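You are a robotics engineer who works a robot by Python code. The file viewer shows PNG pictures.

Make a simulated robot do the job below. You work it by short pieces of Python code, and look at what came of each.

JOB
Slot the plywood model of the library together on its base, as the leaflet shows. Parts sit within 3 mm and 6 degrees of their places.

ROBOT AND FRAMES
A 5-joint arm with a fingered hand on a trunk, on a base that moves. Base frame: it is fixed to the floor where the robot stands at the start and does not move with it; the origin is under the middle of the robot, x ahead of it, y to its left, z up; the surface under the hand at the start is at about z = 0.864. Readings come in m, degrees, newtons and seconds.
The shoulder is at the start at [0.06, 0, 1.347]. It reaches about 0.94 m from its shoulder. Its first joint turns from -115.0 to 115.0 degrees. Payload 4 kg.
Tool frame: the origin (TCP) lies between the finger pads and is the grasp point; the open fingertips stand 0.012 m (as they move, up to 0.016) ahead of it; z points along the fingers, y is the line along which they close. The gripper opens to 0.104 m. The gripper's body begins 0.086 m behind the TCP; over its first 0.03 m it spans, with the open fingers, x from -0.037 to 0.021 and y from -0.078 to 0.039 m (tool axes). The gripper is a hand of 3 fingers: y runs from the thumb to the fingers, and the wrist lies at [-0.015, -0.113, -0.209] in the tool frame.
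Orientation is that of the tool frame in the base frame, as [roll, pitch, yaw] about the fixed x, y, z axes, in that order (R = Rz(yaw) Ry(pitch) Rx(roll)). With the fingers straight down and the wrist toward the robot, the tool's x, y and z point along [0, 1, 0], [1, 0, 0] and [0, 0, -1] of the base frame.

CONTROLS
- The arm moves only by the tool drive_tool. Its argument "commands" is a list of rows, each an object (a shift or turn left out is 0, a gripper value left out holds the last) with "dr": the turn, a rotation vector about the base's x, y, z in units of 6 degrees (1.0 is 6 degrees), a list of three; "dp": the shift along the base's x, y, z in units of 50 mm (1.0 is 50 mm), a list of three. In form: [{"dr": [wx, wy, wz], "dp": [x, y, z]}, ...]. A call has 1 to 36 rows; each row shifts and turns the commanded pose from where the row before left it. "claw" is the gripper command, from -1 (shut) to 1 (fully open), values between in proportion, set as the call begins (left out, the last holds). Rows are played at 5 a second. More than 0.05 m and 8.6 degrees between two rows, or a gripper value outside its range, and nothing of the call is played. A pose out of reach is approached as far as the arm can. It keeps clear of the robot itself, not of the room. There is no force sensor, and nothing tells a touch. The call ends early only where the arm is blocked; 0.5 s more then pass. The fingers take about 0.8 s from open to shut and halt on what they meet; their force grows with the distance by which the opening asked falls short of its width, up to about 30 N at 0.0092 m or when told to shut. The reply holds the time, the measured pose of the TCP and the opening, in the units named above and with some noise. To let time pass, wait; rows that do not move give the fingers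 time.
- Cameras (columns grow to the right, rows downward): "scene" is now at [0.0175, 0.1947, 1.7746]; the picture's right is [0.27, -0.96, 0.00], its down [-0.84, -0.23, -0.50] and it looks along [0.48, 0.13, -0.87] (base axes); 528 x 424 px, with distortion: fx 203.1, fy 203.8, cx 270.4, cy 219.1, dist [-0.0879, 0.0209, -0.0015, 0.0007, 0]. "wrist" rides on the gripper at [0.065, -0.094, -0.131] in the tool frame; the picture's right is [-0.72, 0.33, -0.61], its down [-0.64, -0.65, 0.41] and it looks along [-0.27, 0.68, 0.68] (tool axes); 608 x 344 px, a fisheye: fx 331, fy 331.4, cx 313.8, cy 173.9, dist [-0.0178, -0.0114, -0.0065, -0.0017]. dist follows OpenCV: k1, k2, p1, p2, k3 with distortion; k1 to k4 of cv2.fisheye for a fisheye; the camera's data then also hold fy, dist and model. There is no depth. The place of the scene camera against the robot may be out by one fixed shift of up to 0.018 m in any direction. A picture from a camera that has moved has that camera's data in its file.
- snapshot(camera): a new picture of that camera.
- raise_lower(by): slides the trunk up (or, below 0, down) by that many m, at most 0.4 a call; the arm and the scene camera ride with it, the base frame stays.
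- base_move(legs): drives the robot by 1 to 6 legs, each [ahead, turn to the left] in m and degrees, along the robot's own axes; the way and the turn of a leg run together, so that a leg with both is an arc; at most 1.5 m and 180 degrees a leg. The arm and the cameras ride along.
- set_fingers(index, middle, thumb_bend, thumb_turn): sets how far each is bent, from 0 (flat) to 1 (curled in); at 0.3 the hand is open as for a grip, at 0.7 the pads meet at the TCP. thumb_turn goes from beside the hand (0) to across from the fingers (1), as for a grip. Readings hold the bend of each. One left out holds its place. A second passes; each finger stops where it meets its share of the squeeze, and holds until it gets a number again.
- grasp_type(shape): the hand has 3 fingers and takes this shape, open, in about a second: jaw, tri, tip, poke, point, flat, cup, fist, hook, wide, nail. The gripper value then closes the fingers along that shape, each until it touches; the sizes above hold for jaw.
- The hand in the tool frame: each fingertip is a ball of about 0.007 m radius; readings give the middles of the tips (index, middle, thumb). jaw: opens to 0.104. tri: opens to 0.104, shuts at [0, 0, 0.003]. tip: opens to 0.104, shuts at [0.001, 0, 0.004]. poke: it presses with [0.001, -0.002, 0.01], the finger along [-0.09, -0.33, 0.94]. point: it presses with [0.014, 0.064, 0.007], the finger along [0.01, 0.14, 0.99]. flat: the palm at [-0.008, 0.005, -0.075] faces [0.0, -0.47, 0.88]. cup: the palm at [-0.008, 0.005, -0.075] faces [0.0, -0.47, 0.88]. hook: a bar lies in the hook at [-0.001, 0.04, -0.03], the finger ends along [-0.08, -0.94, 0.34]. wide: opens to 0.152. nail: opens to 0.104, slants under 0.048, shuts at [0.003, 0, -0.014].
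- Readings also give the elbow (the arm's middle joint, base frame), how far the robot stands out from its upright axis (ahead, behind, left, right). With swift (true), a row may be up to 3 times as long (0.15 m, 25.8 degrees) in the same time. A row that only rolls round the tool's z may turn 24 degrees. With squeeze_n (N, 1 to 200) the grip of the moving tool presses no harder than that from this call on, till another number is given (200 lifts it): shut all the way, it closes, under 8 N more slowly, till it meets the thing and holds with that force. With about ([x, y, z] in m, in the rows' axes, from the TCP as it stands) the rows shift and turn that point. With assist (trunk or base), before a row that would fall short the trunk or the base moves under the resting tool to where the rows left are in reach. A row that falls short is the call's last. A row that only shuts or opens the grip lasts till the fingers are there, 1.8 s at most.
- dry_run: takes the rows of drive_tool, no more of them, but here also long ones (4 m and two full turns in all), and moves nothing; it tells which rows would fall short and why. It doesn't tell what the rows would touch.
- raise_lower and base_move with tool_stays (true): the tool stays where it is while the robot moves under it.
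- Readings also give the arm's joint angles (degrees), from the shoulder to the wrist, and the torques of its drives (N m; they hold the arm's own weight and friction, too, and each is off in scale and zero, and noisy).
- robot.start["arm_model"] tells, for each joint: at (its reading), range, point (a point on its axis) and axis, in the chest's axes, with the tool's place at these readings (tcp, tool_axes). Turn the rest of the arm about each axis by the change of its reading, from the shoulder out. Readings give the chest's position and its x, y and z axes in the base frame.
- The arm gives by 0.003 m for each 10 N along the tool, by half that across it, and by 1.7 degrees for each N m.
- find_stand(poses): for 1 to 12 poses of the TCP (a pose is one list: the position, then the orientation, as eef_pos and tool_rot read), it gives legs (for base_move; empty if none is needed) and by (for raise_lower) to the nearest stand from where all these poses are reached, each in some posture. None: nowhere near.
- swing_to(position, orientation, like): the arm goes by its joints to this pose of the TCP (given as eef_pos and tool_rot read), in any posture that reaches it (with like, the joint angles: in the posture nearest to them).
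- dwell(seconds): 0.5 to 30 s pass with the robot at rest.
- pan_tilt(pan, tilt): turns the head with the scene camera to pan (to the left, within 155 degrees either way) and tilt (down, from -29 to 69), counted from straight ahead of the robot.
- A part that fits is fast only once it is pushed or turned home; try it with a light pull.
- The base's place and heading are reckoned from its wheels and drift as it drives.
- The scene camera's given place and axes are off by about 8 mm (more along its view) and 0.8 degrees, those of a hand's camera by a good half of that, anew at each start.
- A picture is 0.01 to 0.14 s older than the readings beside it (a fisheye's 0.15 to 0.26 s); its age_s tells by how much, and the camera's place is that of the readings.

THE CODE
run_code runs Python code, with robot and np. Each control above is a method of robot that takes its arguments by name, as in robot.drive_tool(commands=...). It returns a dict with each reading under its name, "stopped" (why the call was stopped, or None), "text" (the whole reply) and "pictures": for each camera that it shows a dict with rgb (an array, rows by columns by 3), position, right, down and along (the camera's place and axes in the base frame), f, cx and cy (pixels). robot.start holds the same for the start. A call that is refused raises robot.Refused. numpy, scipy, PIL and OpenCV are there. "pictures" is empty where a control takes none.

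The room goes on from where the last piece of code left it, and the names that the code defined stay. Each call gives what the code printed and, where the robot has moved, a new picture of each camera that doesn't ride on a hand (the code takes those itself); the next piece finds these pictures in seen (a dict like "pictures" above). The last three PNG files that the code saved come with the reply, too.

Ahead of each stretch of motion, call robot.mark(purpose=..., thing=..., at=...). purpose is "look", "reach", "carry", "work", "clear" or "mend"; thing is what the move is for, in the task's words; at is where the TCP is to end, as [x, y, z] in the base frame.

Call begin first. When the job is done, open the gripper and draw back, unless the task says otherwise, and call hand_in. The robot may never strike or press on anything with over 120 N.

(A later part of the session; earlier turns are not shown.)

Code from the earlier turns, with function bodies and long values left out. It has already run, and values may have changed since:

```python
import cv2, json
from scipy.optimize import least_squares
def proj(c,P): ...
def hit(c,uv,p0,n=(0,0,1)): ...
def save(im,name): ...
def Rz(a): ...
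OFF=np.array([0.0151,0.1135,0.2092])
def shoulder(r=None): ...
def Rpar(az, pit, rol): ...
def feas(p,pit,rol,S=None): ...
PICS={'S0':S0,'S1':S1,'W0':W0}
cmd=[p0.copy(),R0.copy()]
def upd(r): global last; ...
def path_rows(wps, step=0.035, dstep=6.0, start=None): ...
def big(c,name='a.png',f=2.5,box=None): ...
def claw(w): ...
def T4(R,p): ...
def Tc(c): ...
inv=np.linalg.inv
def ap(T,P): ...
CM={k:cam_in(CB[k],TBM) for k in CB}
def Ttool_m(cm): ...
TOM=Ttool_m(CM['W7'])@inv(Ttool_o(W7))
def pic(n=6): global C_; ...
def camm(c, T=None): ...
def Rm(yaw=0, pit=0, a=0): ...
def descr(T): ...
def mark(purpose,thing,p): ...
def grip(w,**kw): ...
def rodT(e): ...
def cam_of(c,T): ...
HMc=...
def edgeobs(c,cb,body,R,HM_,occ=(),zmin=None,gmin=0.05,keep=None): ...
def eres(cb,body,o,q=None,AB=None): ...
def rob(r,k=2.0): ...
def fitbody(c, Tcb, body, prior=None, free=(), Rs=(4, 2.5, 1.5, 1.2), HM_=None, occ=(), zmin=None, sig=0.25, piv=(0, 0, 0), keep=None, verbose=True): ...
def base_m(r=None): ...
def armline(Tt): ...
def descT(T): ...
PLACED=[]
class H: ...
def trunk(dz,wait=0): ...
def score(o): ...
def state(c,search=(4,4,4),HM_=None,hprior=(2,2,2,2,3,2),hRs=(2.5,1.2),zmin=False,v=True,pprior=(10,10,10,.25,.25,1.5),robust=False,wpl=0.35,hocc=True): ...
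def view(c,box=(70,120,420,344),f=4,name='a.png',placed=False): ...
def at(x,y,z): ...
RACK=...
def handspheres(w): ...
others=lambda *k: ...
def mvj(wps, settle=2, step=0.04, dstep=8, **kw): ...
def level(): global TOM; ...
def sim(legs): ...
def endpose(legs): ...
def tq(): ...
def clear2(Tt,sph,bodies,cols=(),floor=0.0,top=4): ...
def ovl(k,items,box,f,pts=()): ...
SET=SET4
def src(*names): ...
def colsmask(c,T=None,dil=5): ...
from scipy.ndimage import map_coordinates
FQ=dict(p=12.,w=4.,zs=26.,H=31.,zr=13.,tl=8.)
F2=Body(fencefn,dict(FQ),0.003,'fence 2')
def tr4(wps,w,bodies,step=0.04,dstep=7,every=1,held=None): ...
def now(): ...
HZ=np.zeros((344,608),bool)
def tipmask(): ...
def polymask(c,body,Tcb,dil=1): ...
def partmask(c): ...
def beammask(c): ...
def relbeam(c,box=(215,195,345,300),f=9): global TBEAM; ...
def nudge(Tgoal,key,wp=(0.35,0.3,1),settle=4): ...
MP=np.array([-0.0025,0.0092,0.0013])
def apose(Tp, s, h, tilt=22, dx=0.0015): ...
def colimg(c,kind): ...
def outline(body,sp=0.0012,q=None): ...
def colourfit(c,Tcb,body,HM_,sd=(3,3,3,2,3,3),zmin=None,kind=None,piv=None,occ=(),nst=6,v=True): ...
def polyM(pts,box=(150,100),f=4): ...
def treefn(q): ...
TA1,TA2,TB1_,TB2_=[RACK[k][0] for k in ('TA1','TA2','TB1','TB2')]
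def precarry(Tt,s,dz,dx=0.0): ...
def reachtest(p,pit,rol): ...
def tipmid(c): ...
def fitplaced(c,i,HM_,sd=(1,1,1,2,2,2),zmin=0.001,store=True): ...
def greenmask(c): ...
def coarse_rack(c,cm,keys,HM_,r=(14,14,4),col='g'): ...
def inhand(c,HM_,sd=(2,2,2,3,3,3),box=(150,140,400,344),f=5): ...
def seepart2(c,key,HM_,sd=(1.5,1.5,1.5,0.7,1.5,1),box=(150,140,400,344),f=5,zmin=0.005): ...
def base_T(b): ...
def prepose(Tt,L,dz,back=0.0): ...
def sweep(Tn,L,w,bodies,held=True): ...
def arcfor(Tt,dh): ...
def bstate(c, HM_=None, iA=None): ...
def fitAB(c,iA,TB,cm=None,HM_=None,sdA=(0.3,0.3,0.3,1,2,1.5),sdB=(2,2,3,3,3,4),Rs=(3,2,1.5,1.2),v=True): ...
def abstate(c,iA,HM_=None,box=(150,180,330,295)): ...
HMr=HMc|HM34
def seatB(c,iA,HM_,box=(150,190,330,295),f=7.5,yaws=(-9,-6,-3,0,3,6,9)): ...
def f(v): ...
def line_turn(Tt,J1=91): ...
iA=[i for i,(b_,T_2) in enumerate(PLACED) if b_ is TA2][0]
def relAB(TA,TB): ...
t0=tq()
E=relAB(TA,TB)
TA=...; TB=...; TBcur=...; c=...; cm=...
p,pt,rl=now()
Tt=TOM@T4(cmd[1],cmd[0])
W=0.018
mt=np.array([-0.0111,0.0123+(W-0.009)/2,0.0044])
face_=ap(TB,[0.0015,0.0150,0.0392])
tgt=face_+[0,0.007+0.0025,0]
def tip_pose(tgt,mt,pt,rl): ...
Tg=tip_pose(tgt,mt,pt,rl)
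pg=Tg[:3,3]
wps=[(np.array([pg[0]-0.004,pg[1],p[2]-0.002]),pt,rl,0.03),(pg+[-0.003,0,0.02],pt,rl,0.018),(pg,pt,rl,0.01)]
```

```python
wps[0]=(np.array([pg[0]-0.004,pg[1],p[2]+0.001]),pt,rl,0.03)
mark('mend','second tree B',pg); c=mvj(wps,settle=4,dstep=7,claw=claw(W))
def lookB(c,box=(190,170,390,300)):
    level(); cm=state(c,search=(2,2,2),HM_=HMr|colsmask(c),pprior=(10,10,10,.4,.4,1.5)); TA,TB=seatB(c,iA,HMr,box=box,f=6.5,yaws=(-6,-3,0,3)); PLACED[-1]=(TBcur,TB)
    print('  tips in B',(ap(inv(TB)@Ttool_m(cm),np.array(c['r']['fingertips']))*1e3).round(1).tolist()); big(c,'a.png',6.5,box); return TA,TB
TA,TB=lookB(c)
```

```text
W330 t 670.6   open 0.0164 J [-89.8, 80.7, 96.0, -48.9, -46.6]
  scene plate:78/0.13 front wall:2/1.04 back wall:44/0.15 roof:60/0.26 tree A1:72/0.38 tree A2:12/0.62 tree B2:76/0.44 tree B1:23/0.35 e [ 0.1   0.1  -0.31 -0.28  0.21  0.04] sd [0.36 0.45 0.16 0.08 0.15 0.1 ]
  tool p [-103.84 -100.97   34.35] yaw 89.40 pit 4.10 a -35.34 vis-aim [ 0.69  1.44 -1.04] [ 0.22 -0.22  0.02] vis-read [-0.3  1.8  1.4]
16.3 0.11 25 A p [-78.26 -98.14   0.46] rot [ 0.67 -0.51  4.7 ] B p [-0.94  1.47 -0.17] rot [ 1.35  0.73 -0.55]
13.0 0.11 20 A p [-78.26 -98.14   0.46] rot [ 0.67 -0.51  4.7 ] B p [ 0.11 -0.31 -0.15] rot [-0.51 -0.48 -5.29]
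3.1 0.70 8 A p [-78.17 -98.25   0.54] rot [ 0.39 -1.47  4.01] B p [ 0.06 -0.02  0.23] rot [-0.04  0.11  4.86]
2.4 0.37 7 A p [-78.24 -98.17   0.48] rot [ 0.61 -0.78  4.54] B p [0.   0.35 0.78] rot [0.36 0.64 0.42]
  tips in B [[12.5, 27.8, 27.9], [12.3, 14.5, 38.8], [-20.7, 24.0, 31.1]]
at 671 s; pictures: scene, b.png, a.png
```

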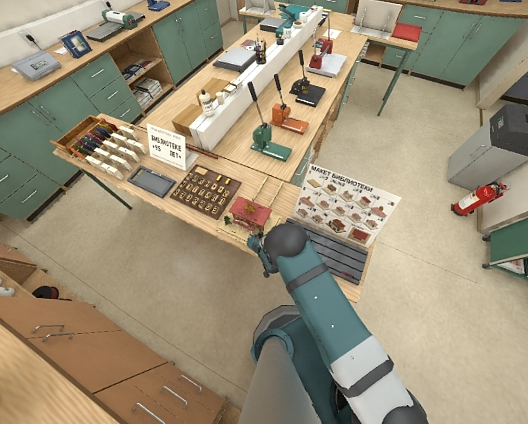

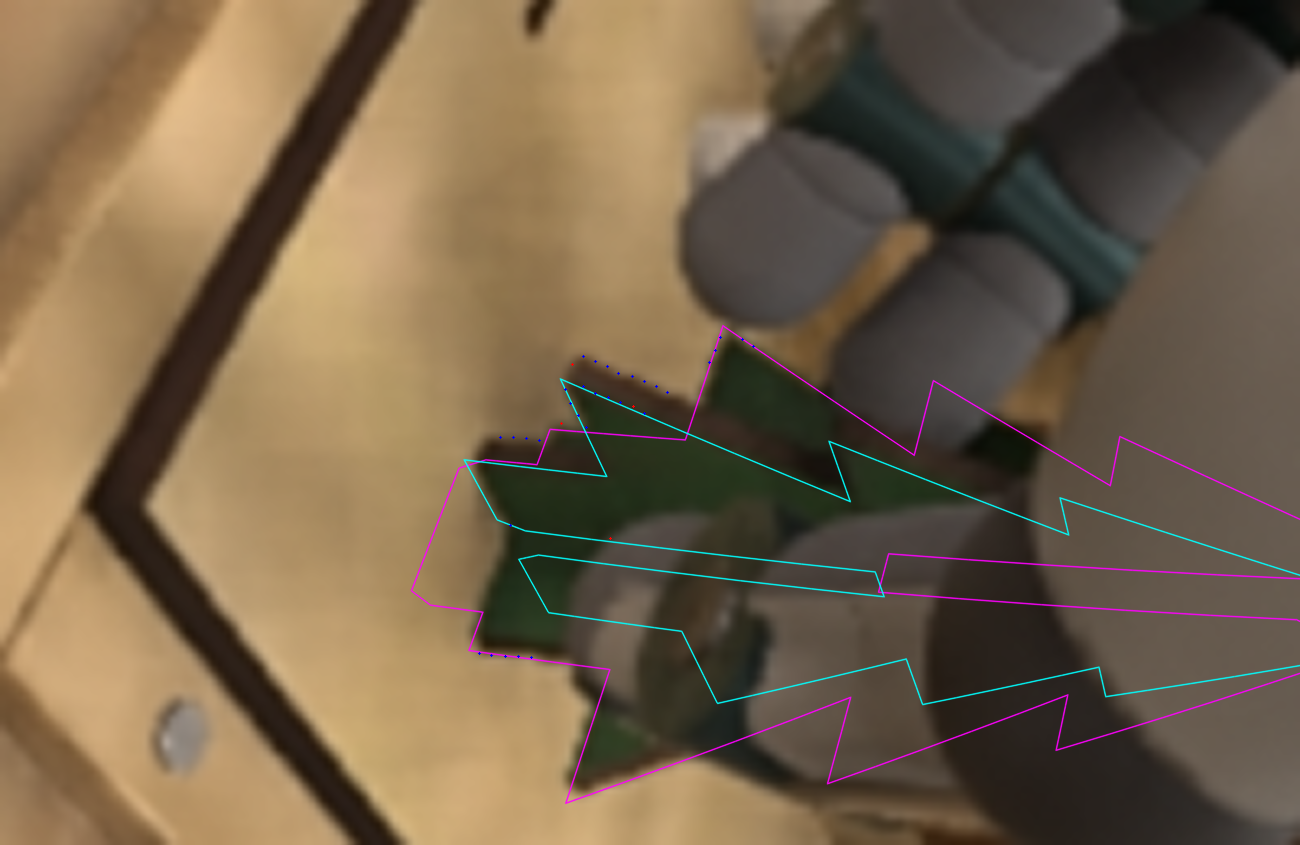

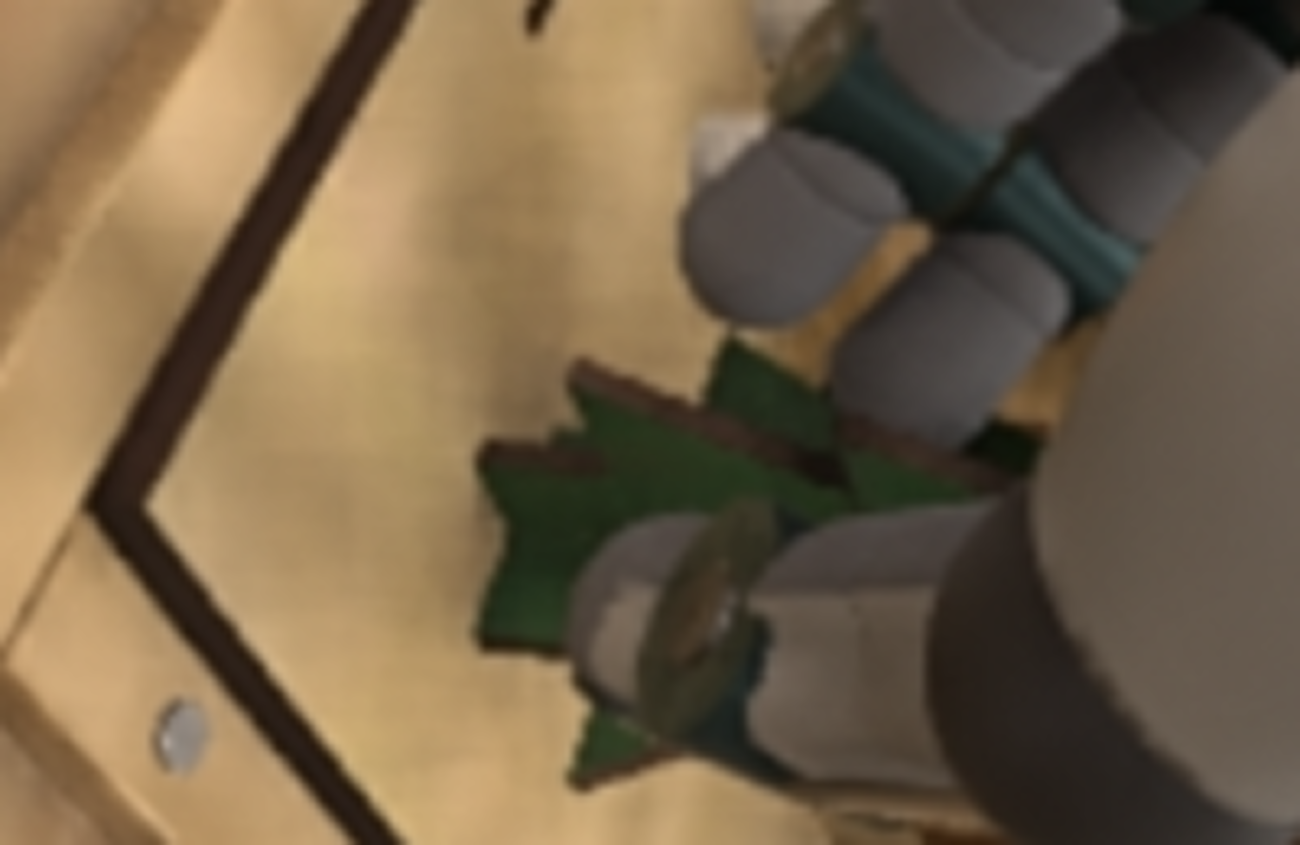

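```python
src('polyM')
HM18=np.zeros((344,608),np.uint8)
cv2.fillPoly(HM18,[np.array([[275,262],[280,250],[295,246],[306,244],[314,247],[342,244],[336,238],[316,232],[314,222],[300,221],[292,208],[296,192],[310,168],[400,90],[420,70],[607,110],[607,343],[400,343],[330,298],[295,287],[277,277]],np.int32)],1); HM18=HM18.astype(bool)
TAr=at(-0.07815,-0.0982,0)@T4(Rz(1.3),[0,0,0])
def yawB(c,box=(250,205,350,300)):
    level(); keep=PLACED[-1]; PLACED[iA]=(TA2,TAr); PLACED.pop()
    try: cm=state(c,search=None,HM_=HM18|colsmask(c)|polyB(c),pprior=(3,3,3,.3,.3,1.0))
    finally: PLACED.append(keep)
    T=Tc(cm); res=[]
    for yw in (-6,-4,-2,0,2):
        T0=at(-0.07815,-0.0982,0)@T4(Rz(90+yw),[0,0,0]); Tb,o,_=fitbody(c,inv(T0)@T,TBcur,prior=(0.1,0.1,0.1,0.1,0.1,4),Rs=(1.5,1.2),HM_=HM18,occ=[(TA2,inv(TAr)@T0)],zmin=0.001,verbose=False); TB=T@inv(Tb); res.append((score(o),len(o['r']),np.median(np.abs(o['r'])),TB,o))
    res.sort(key=lambda x:-x[0]); print([(round(x[0],1),x[1],round(x[2],2),round(np.degrees(np.arctan2(x[3][1,0],x[3][0,0]))-90,2)) for x in res]); TB,o=res[0][3:]
    print('  tips in B',(ap(inv(TB)@Ttool_m(cm),np.array(c['r']['fingertips']))*1e3).round(1).tolist())
    save(ovl(c['name'],[(TA2,inv(TAr)@T,(255,0,255)),(TBcur,inv(TB)@T,(0,255,255))],box,11,[o]),'b.png'); PLACED[-1]=(TBcur,TB); return TB
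def polyB(c):
    m=np.zeros((344,608),np.uint8); o=TBcur.geo()[0]; cm=camm(c)
    for x in (-0.002,0.002): cv2.fillPoly(m,[np.round(proj(cm,ap(H.goal,np.c_[np.full(len(o),x),o]))).astype(np.int32)],1)
    return cv2.dilate(m,np.ones((5,5),np.uint8)).astype(bool)
TB=yawB(c); k0=c['name']
```

```text
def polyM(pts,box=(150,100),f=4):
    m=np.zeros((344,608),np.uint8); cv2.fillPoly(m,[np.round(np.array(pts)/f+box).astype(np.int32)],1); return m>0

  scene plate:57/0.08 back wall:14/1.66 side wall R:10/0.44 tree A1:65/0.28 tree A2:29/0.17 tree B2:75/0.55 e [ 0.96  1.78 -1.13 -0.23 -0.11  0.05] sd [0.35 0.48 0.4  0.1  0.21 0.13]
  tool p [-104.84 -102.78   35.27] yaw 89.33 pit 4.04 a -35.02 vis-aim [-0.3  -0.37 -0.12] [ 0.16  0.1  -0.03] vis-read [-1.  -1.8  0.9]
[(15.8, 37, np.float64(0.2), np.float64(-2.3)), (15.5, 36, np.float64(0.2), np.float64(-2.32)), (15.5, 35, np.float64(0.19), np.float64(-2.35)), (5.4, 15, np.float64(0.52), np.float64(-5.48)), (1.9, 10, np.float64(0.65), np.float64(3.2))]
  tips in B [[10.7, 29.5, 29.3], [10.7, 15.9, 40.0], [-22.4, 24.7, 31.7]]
at 671 s; pictures: b.png
```

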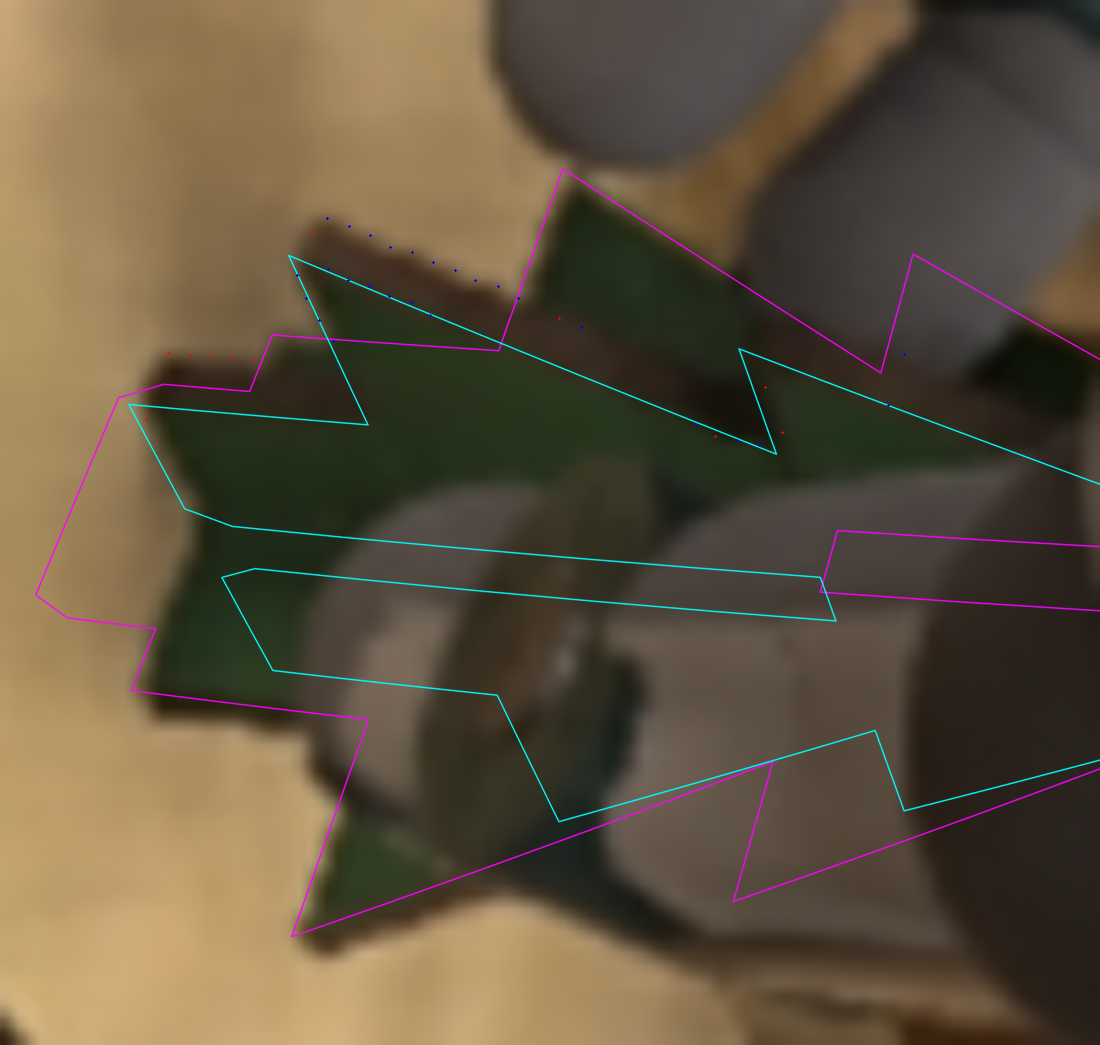

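```python
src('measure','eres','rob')
def crossfit(views,A,B,TA0,TB0,Rs=(1.5,1.2,1.2),v=True,camsd=1.0):
    # views: (picture, camera->M, mask)
    n=len(views); x=np.zeros(13+3*n); pr=np.r_[np.array([.3,.3,.15])*1e-3,np.radians([.5,1.5,1.5]),np.array([1,1,.15])*1e-3,np.radians([1.5,1.5,6]),0.4,[camsd*1e-3]*3*n]
    TAo=lambda x:TA0@rodT(x[:6]); TBo=lambda x:TB0@rodT(x[6:12]); Tv=lambda x,i:at(*x[13+3*i:16+3*i])@views[i][1]
    for R in Rs:
        O=[]
        for i,(k,_,M) in enumerate(views):
            for w_,(b,Tf,b2,Tf2) in enumerate(((A,TAo,B,TBo),(B,TBo,A,TAo))):
                oc=[(b2,inv(Tf2(x))@Tf(x))]+[(b3,inv(T3)@Tf(x)) for b3,T3 in PLACED if b3 is not A and b3 is not B]
                cb=cam_of(PICS[k],inv(Tf(x))@Tv(x,i)); o=edgeobs(PICS[k],cb,b,R,M,oc,zmin=0.0012,gmin=0.03)
                if len(o['q']):
                    g=cv2.GaussianBlur(PICS[k]['rgb'].astype(np.float32).mean(2),(0,0),0.5); f_=lambda q:map_coordinates(g,[q[:,1],q[:,0]],order=1,mode='nearest'); a_,b_=f_(o['q']+1.5*o['n']),f_(o['q']-1.5*o['n'])
                    O.append((i,b,Tf,o,b.segs(cb['position'])[:2],(a_-b_)/(a_+b_+10)))
        fr=lambda x:[eres(cam_of(PICS[views[i][0]],inv(Tf(x))@Tv(x,i)),b,o,None,AB)+x[12]*ct for i,b,Tf,o,AB,ct in O]
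        def con(x):
            D=inv(TAo(x))@TBo(x); P=ap(D,[[0,0,0.003],[0,0,0.036],[0,0,0.072]])*1e3; return np.r_[np.maximum(np.abs(P[:2,0])-0.35,0),np.maximum(np.abs(P[1:,1])-0.35,0)]/0.1
        s=least_squares(lambda x:np.concatenate([rob(r/0.25)*np.maximum(it[3]['w'],0.3)*0.6 for r,it in zip(fr(x),O)]+[x/pr,con(x)]),x,x_scale=pr); x=s.x
    sd=np.sqrt(np.diag(inv(s.jac.T@s.jac))); sc=sum(float((np.maximum(it[3]['w'],0.3)*np.exp(-(r/0.4)**2)).sum()) for r,it in zip(fr(x),O)); TA,TB=TAo(x),TBo(x)
    if v: print('%.1f'%sc,[(len(r),round(float(np.median(np.abs(r))),2)) for r in fr(x)],'A',descT(TA),'B',descT(TB@T4(Rz(-90),[0,0,0])),'sd yaw %.2f bias %.2f'%(np.degrees(sd[11]),x[12]),(x[13:]*1e3).round(1))
    return sc,TA,TB,[Tv(x,i) for i in range(n)]
views=[('W329',Tc(CM['W329']),HMc),('W330',Tc(CM['W330']),HM18)]
for yw in (-6,-4,-2,0): out=crossfit(views,TA2,TBcur,TAr,at(-0.07815,-0.0980,0)@T4(Rz(90+yw),[0,0,0]))
```

```text
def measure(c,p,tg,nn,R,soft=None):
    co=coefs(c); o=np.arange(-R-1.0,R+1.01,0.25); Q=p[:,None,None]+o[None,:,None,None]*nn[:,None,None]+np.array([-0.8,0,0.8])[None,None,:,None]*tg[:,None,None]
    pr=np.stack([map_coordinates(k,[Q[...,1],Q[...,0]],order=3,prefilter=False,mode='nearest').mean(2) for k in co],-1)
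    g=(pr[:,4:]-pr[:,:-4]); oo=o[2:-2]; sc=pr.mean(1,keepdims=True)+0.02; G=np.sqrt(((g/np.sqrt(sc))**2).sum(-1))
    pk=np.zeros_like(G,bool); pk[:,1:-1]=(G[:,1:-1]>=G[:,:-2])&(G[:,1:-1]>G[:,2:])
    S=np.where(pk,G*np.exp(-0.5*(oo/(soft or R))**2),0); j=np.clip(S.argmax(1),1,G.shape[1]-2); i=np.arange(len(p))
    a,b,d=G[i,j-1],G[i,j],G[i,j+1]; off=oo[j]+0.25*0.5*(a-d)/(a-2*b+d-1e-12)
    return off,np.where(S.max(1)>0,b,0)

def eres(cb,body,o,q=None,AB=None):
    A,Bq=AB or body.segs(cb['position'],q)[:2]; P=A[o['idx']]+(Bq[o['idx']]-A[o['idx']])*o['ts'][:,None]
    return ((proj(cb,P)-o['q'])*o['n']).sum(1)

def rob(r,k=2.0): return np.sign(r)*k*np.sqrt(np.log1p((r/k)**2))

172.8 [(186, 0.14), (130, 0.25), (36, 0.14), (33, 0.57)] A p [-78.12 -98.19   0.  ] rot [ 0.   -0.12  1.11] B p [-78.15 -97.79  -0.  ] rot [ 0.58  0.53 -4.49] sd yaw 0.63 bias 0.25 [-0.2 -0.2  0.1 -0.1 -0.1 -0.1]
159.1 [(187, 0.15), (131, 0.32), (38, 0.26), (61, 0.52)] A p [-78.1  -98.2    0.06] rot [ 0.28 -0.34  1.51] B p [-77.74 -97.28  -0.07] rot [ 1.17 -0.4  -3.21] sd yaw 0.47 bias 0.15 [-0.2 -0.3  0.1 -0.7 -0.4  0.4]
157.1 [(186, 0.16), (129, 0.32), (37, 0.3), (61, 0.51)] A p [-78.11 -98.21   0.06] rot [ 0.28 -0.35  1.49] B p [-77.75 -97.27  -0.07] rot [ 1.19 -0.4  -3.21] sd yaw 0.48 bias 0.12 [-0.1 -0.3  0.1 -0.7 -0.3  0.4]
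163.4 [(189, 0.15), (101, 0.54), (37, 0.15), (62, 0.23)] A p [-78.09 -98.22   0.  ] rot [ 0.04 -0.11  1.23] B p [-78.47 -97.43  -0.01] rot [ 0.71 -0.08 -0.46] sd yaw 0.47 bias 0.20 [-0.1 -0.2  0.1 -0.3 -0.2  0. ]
at 671 s; pictures: none, as the robot has not moved
```

```python
c=pic(); CM[c['name']]=cam_of(c,Tc(CM['W330']))
for k in ('W330',c['name']):
    for yw in (-5,-3,-1,1): out=crossfit([(k,Tc(CM['W330']),HM18)],TA2,TBcur,TAr,at(-0.07815,-0.0978,0)@T4(Rz(90+yw),[0,0,0]))
for yw in (-6,-4,-2): out1=crossfit([views[0]],TA2,TBcur,TAr,at(-0.07815,-0.0978,0)@T4(Rz(90+yw),[0,0,0]))
T=out[3][0]; save(np.hstack([ovl(c['name'],[(TA2,inv(out[1])@T,(255,0,255)),(TBcur,inv(TBx)@T,(0,255,255))],(255,215,335,295),9) for TBx in (out[2],out1[2])]),'b.png')
```

```text
50.5 [(38, 0.13), (63, 0.25)] A p [-78.14 -98.22   0.01] rot [0.04 0.25 1.45] B p [-78.46 -97.48  -0.  ] rot [ 0.67  0.34 -0.03] sd yaw 0.77 bias 0.12 [ 0.2 -0.1 -0.1]
50.5 [(39, 0.13), (63, 0.25)] A p [-78.14 -98.22   0.  ] rot [0.03 0.25 1.43] B p [-78.47 -97.48  -0.  ] rot [0.66 0.35 0.01] sd yaw 0.77 bias 0.13 [ 0.2 -0.1 -0.1]
50.4 [(38, 0.13), (63, 0.25)] A p [-78.14 -98.22   0.  ] rot [0.03 0.26 1.43] B p [-78.49 -97.48   0.  ] rot [0.65 0.37 0.04] sd yaw 0.77 bias 0.13 [ 0.2 -0.1 -0.1]
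50.5 [(39, 0.13), (63, 0.25)] A p [-78.14 -98.22  -0.  ] rot [0.02 0.26 1.41] B p [-78.5  -97.48   0.  ] rot [0.64 0.39 0.08] sd yaw 0.77 bias 0.14 [ 0.2 -0.1 -0.1]
50.1 [(37, 0.11), (66, 0.3)] A p [-78.14 -98.22   0.  ] rot [0.04 0.23 1.42] B p [-78.46 -97.46  -0.  ] rot [ 0.7   0.34 -0.04] sd yaw 0.78 bias 0.12 [ 0.2 -0.1 -0.1]
50.2 [(37, 0.11), (67, 0.31)] A p [-78.14 -98.22   0.  ] rot [0.03 0.24 1.41] B p [-78.48 -97.47   0.  ] rot [0.67 0.36 0.01] sd yaw 0.78 bias 0.12 [ 0.2 -0.1 -0.1]
50.2 [(37, 0.11), (67, 0.31)] A p [-78.14 -98.22  -0.  ] rot [0.02 0.25 1.4 ] B p [-78.49 -97.47   0.  ] rot [0.66 0.37 0.04] sd yaw 0.78 bias 0.13 [ 0.2 -0.1 -0.1]
50.2 [(37, 0.11), (67, 0.31)] A p [-78.13 -98.22  -0.  ] rot [0.02 0.25 1.39] B p [-78.5  -97.47   0.01] rot [0.65 0.39 0.08] sd yaw 0.78 bias 0.13 [ 0.2 -0.1 -0.1]
140.3 [(185, 0.13), (130, 0.25)] A p [-78.14 -98.21   0.  ] rot [-0.   -0.18  1.06] B p [-78.13 -97.62  -0.  ] rot [ 0.72  0.39 -4.29] sd yaw 0.75 bias 0.19 [-0.1 -0.1  0.1]
141.2 [(186, 0.13), (130, 0.25)] A p [-78.14 -98.21  -0.  ] rot [-0.01 -0.17  1.06] B p [-78.13 -97.61  -0.  ] rot [ 0.72  0.39 -4.25] sd yaw 0.75 bias 0.20 [-0.1 -0.1  0.1]
140.4 [(185, 0.13), (131, 0.24)] A p [-78.14 -98.21  -0.  ] rot [-0.01 -0.17  1.06] B p [-78.13 -97.6    0.  ] rot [ 0.72  0.39 -4.21] sd yaw 0.74 bias 0.20 [-0.1 -0.1  0.1]
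at 671 s; pictures: b.png
```

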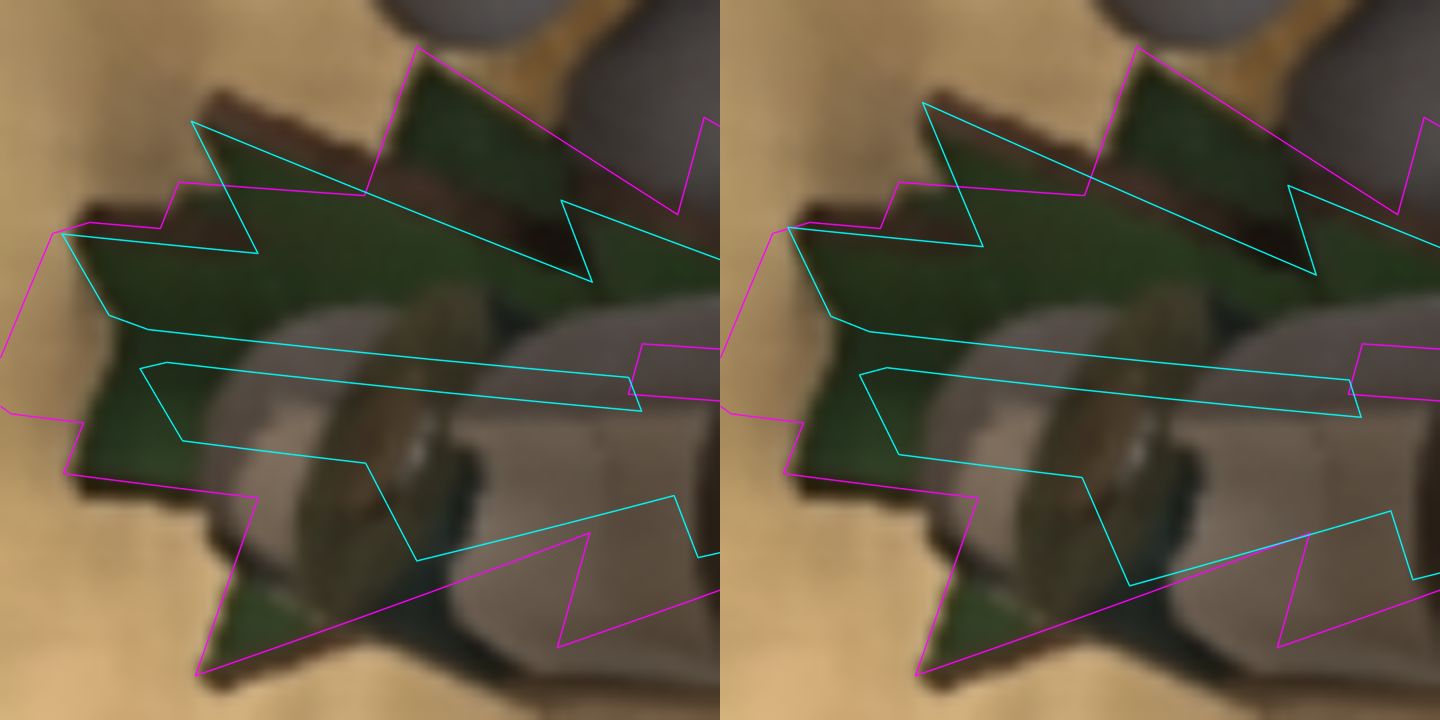

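```python
PLACED[iA]=(TA2,out[1]); PLACED[-1]=(TBcur,out[2]); level()
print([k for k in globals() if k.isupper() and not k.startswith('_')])
print(FQ,(F2.geo()[0]*1e3).round(1).tolist()); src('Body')
```

```text
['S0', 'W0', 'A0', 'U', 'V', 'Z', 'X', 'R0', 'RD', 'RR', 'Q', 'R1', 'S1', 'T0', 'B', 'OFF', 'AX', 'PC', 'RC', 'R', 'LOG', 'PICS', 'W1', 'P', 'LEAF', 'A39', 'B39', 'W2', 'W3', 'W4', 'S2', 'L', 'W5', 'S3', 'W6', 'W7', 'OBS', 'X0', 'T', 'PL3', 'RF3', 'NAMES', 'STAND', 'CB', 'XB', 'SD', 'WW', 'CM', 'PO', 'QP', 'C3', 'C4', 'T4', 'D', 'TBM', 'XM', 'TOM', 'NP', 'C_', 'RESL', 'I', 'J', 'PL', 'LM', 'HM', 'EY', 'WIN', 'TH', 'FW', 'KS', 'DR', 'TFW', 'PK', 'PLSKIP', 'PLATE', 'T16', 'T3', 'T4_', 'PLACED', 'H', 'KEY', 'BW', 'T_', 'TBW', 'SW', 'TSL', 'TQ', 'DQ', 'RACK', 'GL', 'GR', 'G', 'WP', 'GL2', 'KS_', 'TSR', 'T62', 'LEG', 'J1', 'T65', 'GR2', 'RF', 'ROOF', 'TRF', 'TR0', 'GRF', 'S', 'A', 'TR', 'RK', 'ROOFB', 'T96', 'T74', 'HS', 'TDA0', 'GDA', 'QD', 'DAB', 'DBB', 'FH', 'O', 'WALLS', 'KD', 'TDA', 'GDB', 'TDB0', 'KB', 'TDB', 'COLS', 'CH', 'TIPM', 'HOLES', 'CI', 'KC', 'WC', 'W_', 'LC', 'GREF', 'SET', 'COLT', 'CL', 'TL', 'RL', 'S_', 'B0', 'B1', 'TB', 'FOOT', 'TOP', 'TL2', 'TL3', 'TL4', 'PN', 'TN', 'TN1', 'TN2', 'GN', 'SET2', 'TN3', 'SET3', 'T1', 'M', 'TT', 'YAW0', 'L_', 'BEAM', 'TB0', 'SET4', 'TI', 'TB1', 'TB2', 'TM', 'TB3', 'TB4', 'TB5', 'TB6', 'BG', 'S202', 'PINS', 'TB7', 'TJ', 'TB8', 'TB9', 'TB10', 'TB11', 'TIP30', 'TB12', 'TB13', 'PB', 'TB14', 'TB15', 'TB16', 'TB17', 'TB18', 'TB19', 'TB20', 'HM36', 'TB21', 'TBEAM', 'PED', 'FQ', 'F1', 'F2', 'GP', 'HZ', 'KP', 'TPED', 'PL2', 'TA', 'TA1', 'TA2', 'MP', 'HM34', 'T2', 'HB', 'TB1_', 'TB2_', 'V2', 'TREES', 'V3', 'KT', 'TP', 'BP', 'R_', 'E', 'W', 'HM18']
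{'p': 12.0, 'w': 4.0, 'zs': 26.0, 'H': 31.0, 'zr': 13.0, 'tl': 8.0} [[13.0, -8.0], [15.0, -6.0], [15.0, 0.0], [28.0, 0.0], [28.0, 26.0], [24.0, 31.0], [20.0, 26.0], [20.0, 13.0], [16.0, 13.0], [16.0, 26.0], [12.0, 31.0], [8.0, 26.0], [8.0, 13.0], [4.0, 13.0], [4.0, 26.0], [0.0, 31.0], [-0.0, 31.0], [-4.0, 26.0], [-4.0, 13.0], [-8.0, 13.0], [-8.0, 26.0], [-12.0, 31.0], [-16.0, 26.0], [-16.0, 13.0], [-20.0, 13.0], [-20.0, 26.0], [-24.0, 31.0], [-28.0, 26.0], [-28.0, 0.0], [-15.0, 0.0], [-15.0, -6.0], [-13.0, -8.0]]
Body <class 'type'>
at 671 s; pictures: none, as the robot has not moved
```

```python
for n in ('COLS','CH','HB','HZ','RK','HS'):
    v=globals()[n]; print(n,np.round(v,4) if isinstance(v,(np.ndarray,float)) else str(v)[:400])
cm=CM['W278']
for nm,uv in (('hole1',(31,272)),('hole2',(77,325)),('holder far edge',(50,262)),('rack front top',(60,240)),('rack front top',(120,305))):
    print(nm,[hit(cm,np.array([uv],float),z).round(4).tolist() for z in (0.0035,0.01)])
big(PICS['W278'],'a.png',4,(0,150,260,344))
p,pt,rl=now(); wps=[(p+[-0.008,0.003,0.002],pt,rl,0.01),(p+[-0.026,0.003,0.03],pt,rl,0.02),(p+[-0.03,0.0,0.095],pt+3,rl+6)]
rows=tr4(wps,0.018,others())
```

```text
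COLS [array([-0.1265, -0.3245]), array([-0.1265, -0.369 ]), array([-0.1265, -0.4135]), array([-0.1265, -0.458 ])]
CH <Cyl object at 0x7f77ef2a1550>
Traceback (most recent call last):
  File "code477", line 2, in <module>
    v=globals()[n]; print(n,np.round(v,4) if isinstance(v,(np.ndarray,float)) else str(v)[:400])
                            ~~~~~~~~^^^^^
numpy._core._exceptions._UFuncOutputCastingError: Cannot cast ufunc 'multiply' output from dtype('float64') to dtype('bool') with casting rule 'same_kind'
at 671 s; pictures: none, as the robot has not moved
```

```python
print(HZ if np.ndim(HZ)==0 else 'arr')
cm=CM['W278']
for nm,uv in (('hole1',(31,272)),('hole2',(77,325)),('holder far edge',(50,262)),('rack front top',(60,240)),('rack front top',(120,305))):
    print(nm,[hit(cm,np.array([uv],float),z).round(4).tolist() for z in (0.0035,0.01)])
big(PICS['W278'],'a.png',4,(0,150,260,344))
p,pt,rl=now(); wps=[(p+[-0.008,0.003,0.002],pt,rl,0.01),(p+[-0.026,0.003,0.03],pt,rl,0.02),(p+[-0.03,0.0,0.095],pt+3,rl+6)]
rows=tr4(wps,0.018,others())
```

```text
arr
hole1 [[[-0.123, -0.3684, 0.0035]], [[-0.1257, -0.3691, 0.01]]]
hole2 [[[-0.1233, -0.4125, 0.0035]], [[-0.126, -0.4119, 0.01]]]
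holder far edge [[[-0.1052, -0.3726, 0.0035]], [[-0.1085, -0.3732, 0.01]]]
rack front top [[[-0.0864, -0.3664, 0.0035]], [[-0.0903, -0.3672, 0.01]]]
rack front top [[[-0.0852, -0.428, 0.0035]], [[-0.0891, -0.4268, 0.01]]]
0 p [-112.84  -99.78   37.27] yaw 90.12 pit 3.76 a -35.20 wd 0.520 [(7.1, 'tree B1', 'middle')] 
1 p [-121.84  -99.78   51.27] yaw 90.88 pit 3.76 a -35.20 wd 0.507 [(15.1, 'tree B1', 'middle')] 
2 p [-130.84  -99.78   65.27] yaw 91.64 pit 3.76 a -35.20 wd 0.494 [(26.6, 'tree B1', 'middle')] 
3 p [-132.84 -101.28   97.77] yaw 89.63 pit 6.36 a -34.07 wd 0.471 [(41.3, 'tree B1', 'middle')] 
4 p [-134.84 -102.78  130.27] yaw 87.61 pit 8.94 a -32.82 wd 0.450 [(66.2, 'tree B1', 'middle')] 
every row is in reach
at 671 s; pictures: scene, a.png
```

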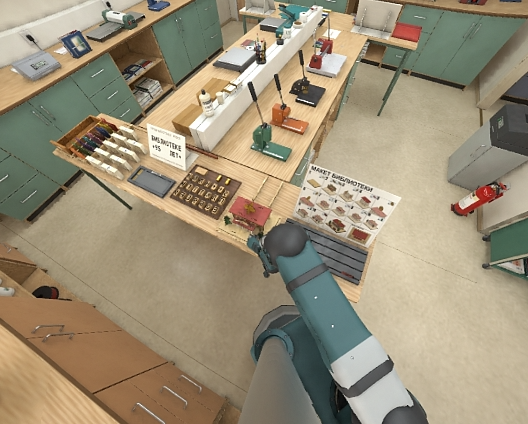

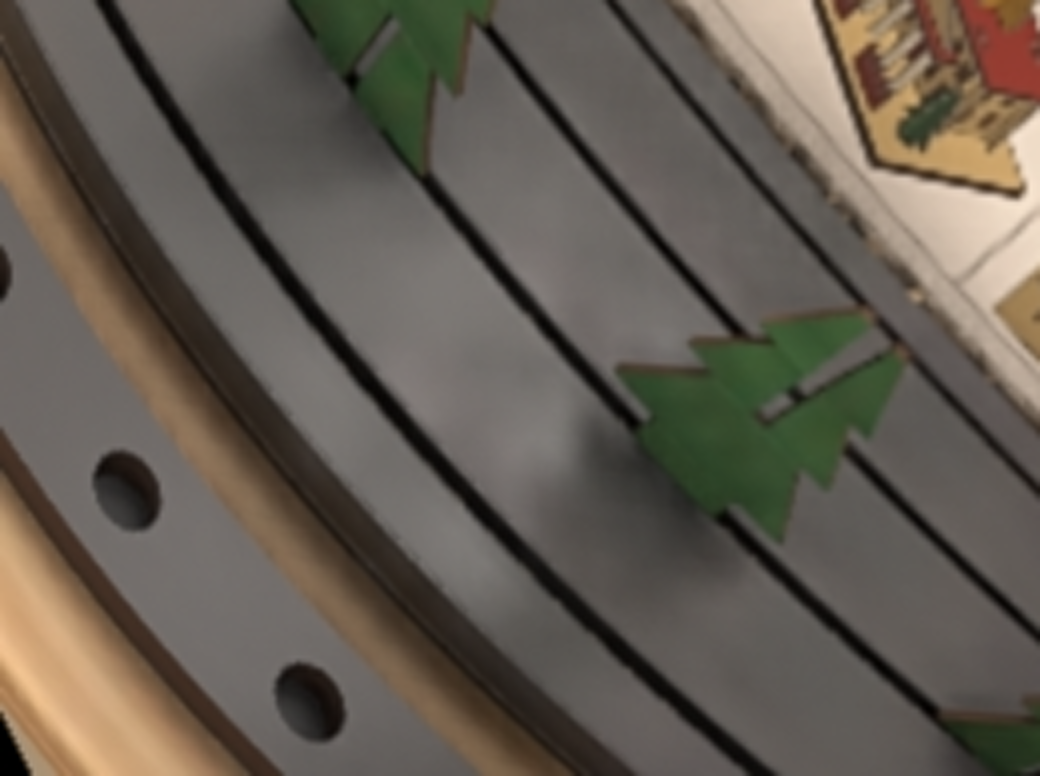

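```python
def tiltT(s,h,tilt,dx=0.0015):
    G=T4(Rm(0,tilt,0),[0,0,0]); G[:3,3]=np.array([dx,s,h])-G[:3,:3]@MP; return G
Tp=RACK['F2'][1]; Gt=at(*Tp[:3,3])@tiltT(0.0,0.022,28); print(descr(Gt)); w,d=armline(Gt); x,y,h=base_m(); f=lambda a:np.array([np.cos(np.radians(a)),np.sin(np.radians(a))]); hf=-89.7
s,rho=np.linalg.solve(np.c_[f(h),d],w-np.array([x,y])-0.06*f(hf)); L=[[s,0],[0,hf-h]]; print(np.round(L,3).tolist(),rho); sim(L)
Tn,ptn,rln=prepose(Gt,L,0.085); print(descr(Tn),ptn,rln,ap(TOM,shoulder())); sweep(Tn,L,0.02,others(),held=False)
p,pt,rl=now(); wps=[(p+[-0.008,0.003,0.002],pt,rl,0.01),(p+[-0.028,0.002,0.03],pt,rl,0.02),(p+[-0.042,-0.01,0.06],pt+4,rl+10),(Tn[:3,3],ptn,rln)]
rows=tr4(wps,0.018,others())
```

```text
p [ -77.91 -543.08   20.22] yaw 0.00 pit 28.00 a 0.00
[[-0.027, 0.0], [0.0, -53.655]] 0.24589885926337332
  end -0.523 -0.498 -89.7 leg distance min 0.374 end 0.399 xmin -0.523
p [-200.76 -182.73  105.22] yaw 53.65 pit 28.00 a 0.00 27.9999999985044 0.0002826859314884149 [-0.4519 -0.5496  0.5429]
  sweep (57.2, 'fence 2', 'thumb') leaflet 0.235
0 p [-112.84  -99.78   37.27] yaw 90.12 pit 3.76 a -35.20 wd 0.520 [(7.1, 'tree B1', 'middle')] 
1 p [-122.84 -100.28   51.27] yaw 90.93 pit 3.76 a -35.20 wd 0.506 [(15.7, 'tree B1', 'middle')] 
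2 p [-132.84 -100.78   65.27] yaw 91.76 pit 3.76 a -35.20 wd 0.492 [(27.9, 'tree B1', 'middle')] 
3 p [-139.84 -106.78   80.27] yaw 88.48 pit 7.66 a -32.98 wd 0.475 [(38.0, 'tree B1', 'middle')] 
4 p [-146.84 -112.78   95.27] yaw 85.12 pit 11.48 a -30.43 wd 0.458 [(49.7, 'tree B1', 'middle')] 
5 p [-155.82 -124.44   96.93] yaw 80.53 pit 15.10 a -26.42 wd 0.445 [(58.4, 'tree B1', 'middle')] 
6 p [-164.81 -136.1    98.59] yaw 75.69 pit 18.44 a -21.99 wd 0.433 [(69.2, 'tree B1', 'middle')] 
7 p [-173.8  -147.76  100.25] yaw 70.57 pit 21.45 a -17.12 wd 0.422 [(81.3, 'tree B1', 'middle')] 
8 p [-182.79 -159.42  101.9 ] yaw 65.18 pit 24.09 a -11.82 wd 0.411 [(84.6, 'floor', 'thumb')] 
9 p [-191.78 -171.08  103.56] yaw 59.53 pit 26.29 a -6.10 wd 0.401 [(82.1, 'floor', 'thumb')] 
10 p [-200.76 -182.73  105.22] yaw 53.65 pit 28.00 a 0.00 wd 0.393 [(83.4, 'floor', 'thumb')] 
every row is in reach
at 671 s; pictures: scene
```

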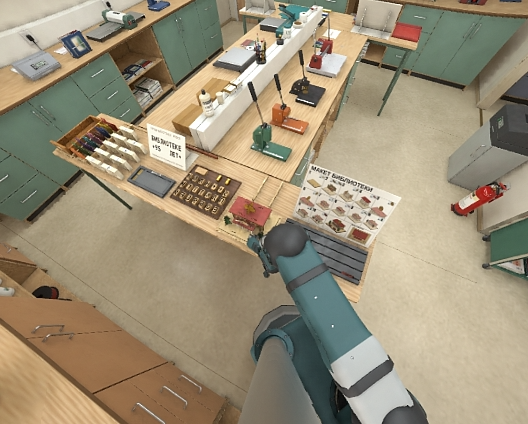

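```python
hf=-87.5; s,rho=np.linalg.solve(np.c_[f(h),d],w-np.array([x,y])-0.06*f(hf)); L=[[s,0],[0,hf-h]]; print(np.round(L,3).tolist(),rho)
Tn,ptn,rln=prepose(Gt,L,0.085)
for yaw_,tilt in ((0,28),(8,30),(8,33)):
    Gp=at(-0.10987,-0.048,0)@T4(Rz(yaw_),[0,0,0])@tiltT(0,0.022,tilt); w2,d2=armline(Gp); e=endpose(L); s2,r2=np.linalg.solve(np.c_[f(hf),d2],w2-e[:2]-0.06*f(hf))
    print(yaw_,tilt,'travel %.3f rho %.3f'%(s2,r2),[reachtest(*((lambda T,a,b:(T[:3,3],a,b))(*prepose(Gp,L+[[s2,0]],dz)))) for dz in (0,0.04,0.08)],clear2(Gp,handspheres(0.016),others(),SET,top=3))
```

```text
[[-0.027, 0.0], [0.0, -51.455]] 0.24351851413189698
0 28 travel -0.498 rho 0.226 ['ok', 'ok', 'ok'] [(0.9, 'floor', 'thumb'), (3.9, 'beam', 'middle'), (13.3, 'col0', 'index')]
8 30 travel -0.438 rho 0.225 [" row 1 (row 1: the arm can't take that pose from this posture; short by 0.114 m and 34.0 degr", " row 1 (row 1: the arm can't take that pose from this posture; short by 0.115 m and 34.0 degr", " row 1 (row 1: the arm can't take that pose from this posture; short by 0.122 m and 34.0 degr"] [(0.2, 'floor', 'thumb'), (4.0, 'beam', 'middle'), (16.4, 'col0', 'index')]
8 33 travel -0.438 rho 0.219 [" row 1 (row 1: the arm can't take that pose from this posture; short by 0.123 m and 38.0 degr", " row 1 (row 1: the arm can't take that pose from this posture; short by 0.124 m and 38.0 degr", " row 1 (row 1: the arm can't take that pose from this posture; short by 0.132 m and 38.0 degr"] [(-0.9, 'floor', 'thumb'), (6.1, 'beam', 'middle'), (18.5, 'col0', 'index')]
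at 671 s; pictures: scene
```

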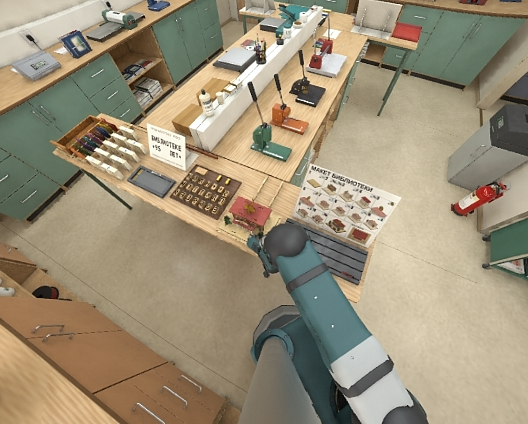

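```python
am=robot.start['arm_model']; print([(j.get('range')) for j in am['joints']] if isinstance(am,dict) and 'joints' in am else am)
def relpose(rho,azrel,below,tilt,rol=0):
    S=shoulder(); h0=np.degrees(np.arctan2(*(inv(TOM)[:3,:3]@np.r_[f(base_m()[2]),0])[[1,0]])); R=Rpar(h0+azrel,tilt,rol); w_=S+np.r_[rho*f(h0+azrel),0]; p_=w_+R@OFF; p_[2]=S[2]-below; return ap(TOM,p_),tilt,rol
def reach2(*w_):
    rows,_,_=path_rows([(ap(inv(TOM),x[0]),x[1],x[2]) for x in w_],0.05,7.5); t=robot.dry_run(commands=rows[:36])['text'].split('\n')[0]; return 'ok' if 'every row' in t else t[:70]
mid=relpose(0.33,90,0.46,25)
for tilt in (30,35):
  for rho in (0.21,0.25,0.29):
    print(tilt,rho,[[reach2(mid,relpose(rho,az_,b_,tilt))[:24] for b_ in (0.44,0.48,0.52)] for az_ in (88,96)])
```

```text
{'at': [-1.82, 59.41, 0.0, 145.82, 0.0, -90.82, 2.46], 'range': [[-112.0, 112.0], [-18.0, 155.0], [0.0, 0.0], [2.0, 147.0], [0.0, 0.0], [-115.0, 115.0], [-172.0, 172.0]], 'point': [[0.06, -0.0001, -0.0999], [0.06, -0.0001, 0.0001], [0.1476, 0.0027, 0.0519], [0.371, 0.0097, 0.1406], [0.3564, 0.0093, 0.022], [0.2537, 0.0061, -0.1961], [0.3174, 0.0081, -0.225]], 'axis': [[0.0, 0.0001, -1.0], [-0.0317, 0.9995, 0.0001], [0.0, 0.0, 0.0], [-0.0317, 0.9995, 0.0001], [0.0, 0.0, 0.0], [-0.0317, 0.9995, 0.0001], [0.9102, 0.0289, -0.4132]], 'slides': [False, False, False, False, False, False, False], 'tcp': [0.4531, 0.029, -0.3249], 'tool_axes': [[-0.014, 0.9991, 0.0391], [0.8784, -0.0064, 0.4779], [0.4778, 0.0411, -0.8775]]}
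30 0.21 [['ok', 'ok', 'ok'], ['ok', 'ok', 'ok']]
30 0.25 [['ok', 'ok', 'ok'], ['ok', 'ok', 'ok']]
30 0.29 [['ok', 'ok', 'ok'], ['ok', 'ok', 'ok']]
35 0.21 [['ok', 'ok', 'ok'], ['ok', 'ok', 'ok']]
35 0.25 [['ok', 'ok', 'ok'], ['ok', 'ok', 'ok']]
35 0.29 [['ok', 'ok', 'ok'], ['ok', 'ok', 'ok']]
at 671 s; pictures: scene
```

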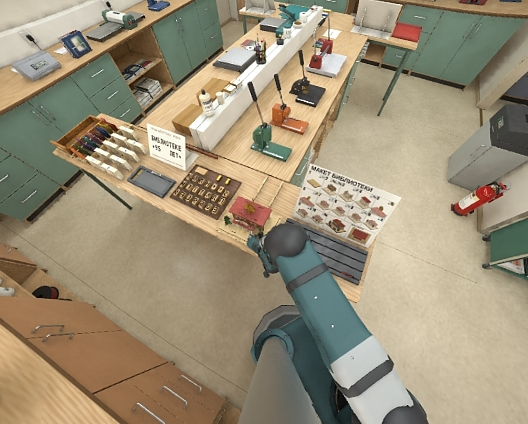

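```python
Gt=at(*Tp[:3,3])@tiltT(0.0,0.0225,30); w,d=armline(Gt); s,rho=np.linalg.solve(np.c_[f(h),d],w-np.array([x,y])-0.06*f(hf)); L=[[s,0],[0,hf-h]]; print(np.round(L,3).tolist(),rho)
Tn,ptn,rln=prepose(Gt,L,0.08); sweep(Tn,L,0.02,others(),held=False)
p,pt,rl=now(); wps=[(p+[-0.008,0.003,0.002],pt,rl,0.01),(p+[-0.028,0.002,0.03],pt,rl,0.02),(p+[-0.042,-0.01,0.06],pt+4,rl+10),(Tn[:3,3],ptn,rln)]
rows=tr4(wps,0.018,others(),every=4)
mark('clear','second tree B',Tn[:3,3]); c=mvj(wps,settle=3,dstep=7)
level(); cm=state(c,search=(3,3,3),HM_=HM18|colsmask(c),pprior=(10,10,10,.4,.4,1.5)); view(c,box=(60,60,400,300),f=4,name='b.png',placed=True)
```

```text
[[-0.027, 0.0], [0.0, -51.455]] 0.23916863069776675
  sweep (52.0, 'fence 2', 'thumb') leaflet 0.232
0 p [-112.84  -99.78   37.27] yaw 90.12 pit 3.76 a -35.20 wd 0.520 [(7.1, 'tree B1', 'middle')] 
4 p [-146.84 -112.78   95.27] yaw 85.12 pit 11.48 a -30.43 wd 0.458 [(49.7, 'tree B1', 'middle')] 
8 p [-174.46 -167.21   98.7 ] yaw 63.93 pit 25.40 a -12.09 wd 0.413 [(77.5, 'floor', 'thumb')] 
10 p [-188.28 -194.42  100.42] yaw 51.45 pit 30.00 a 0.00 wd 0.398 [(78.1, 'floor', 'thumb')] 
every row is in reach
W332 t 673.5   open 0.0164 J [-87.5, 78.9, 123.7, -89.2, 0.0]
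  scene plate:42/0.19 front wall:47/0.25 back wall:5/0.71 side wall L:3/1.20 side wall R:4/0.11 roof:95/0.15 dome A:29/0.66 dome B:21/0.88 beam:34/0.52 pediment:39/0.45 tree A1:34/0.25 tree A2:51/0.23 tree B2:49/0.44 tree B1:55/0.15 e [-1.11 -1.25  0.27 -0.4   0.25 -0.11] sd [0.53 0.62 0.3  0.12 0.2  0.15]
  tool p [-185.96 -194.35  100.24] yaw 51.58 pit 30.09 a 0.09 vis-aim [ 2.32  0.07 -0.18] [0.12 0.01 0.17] vis-read [ 2.   0.2 -3.4]
at 674 s; pictures: scene, b.png
```

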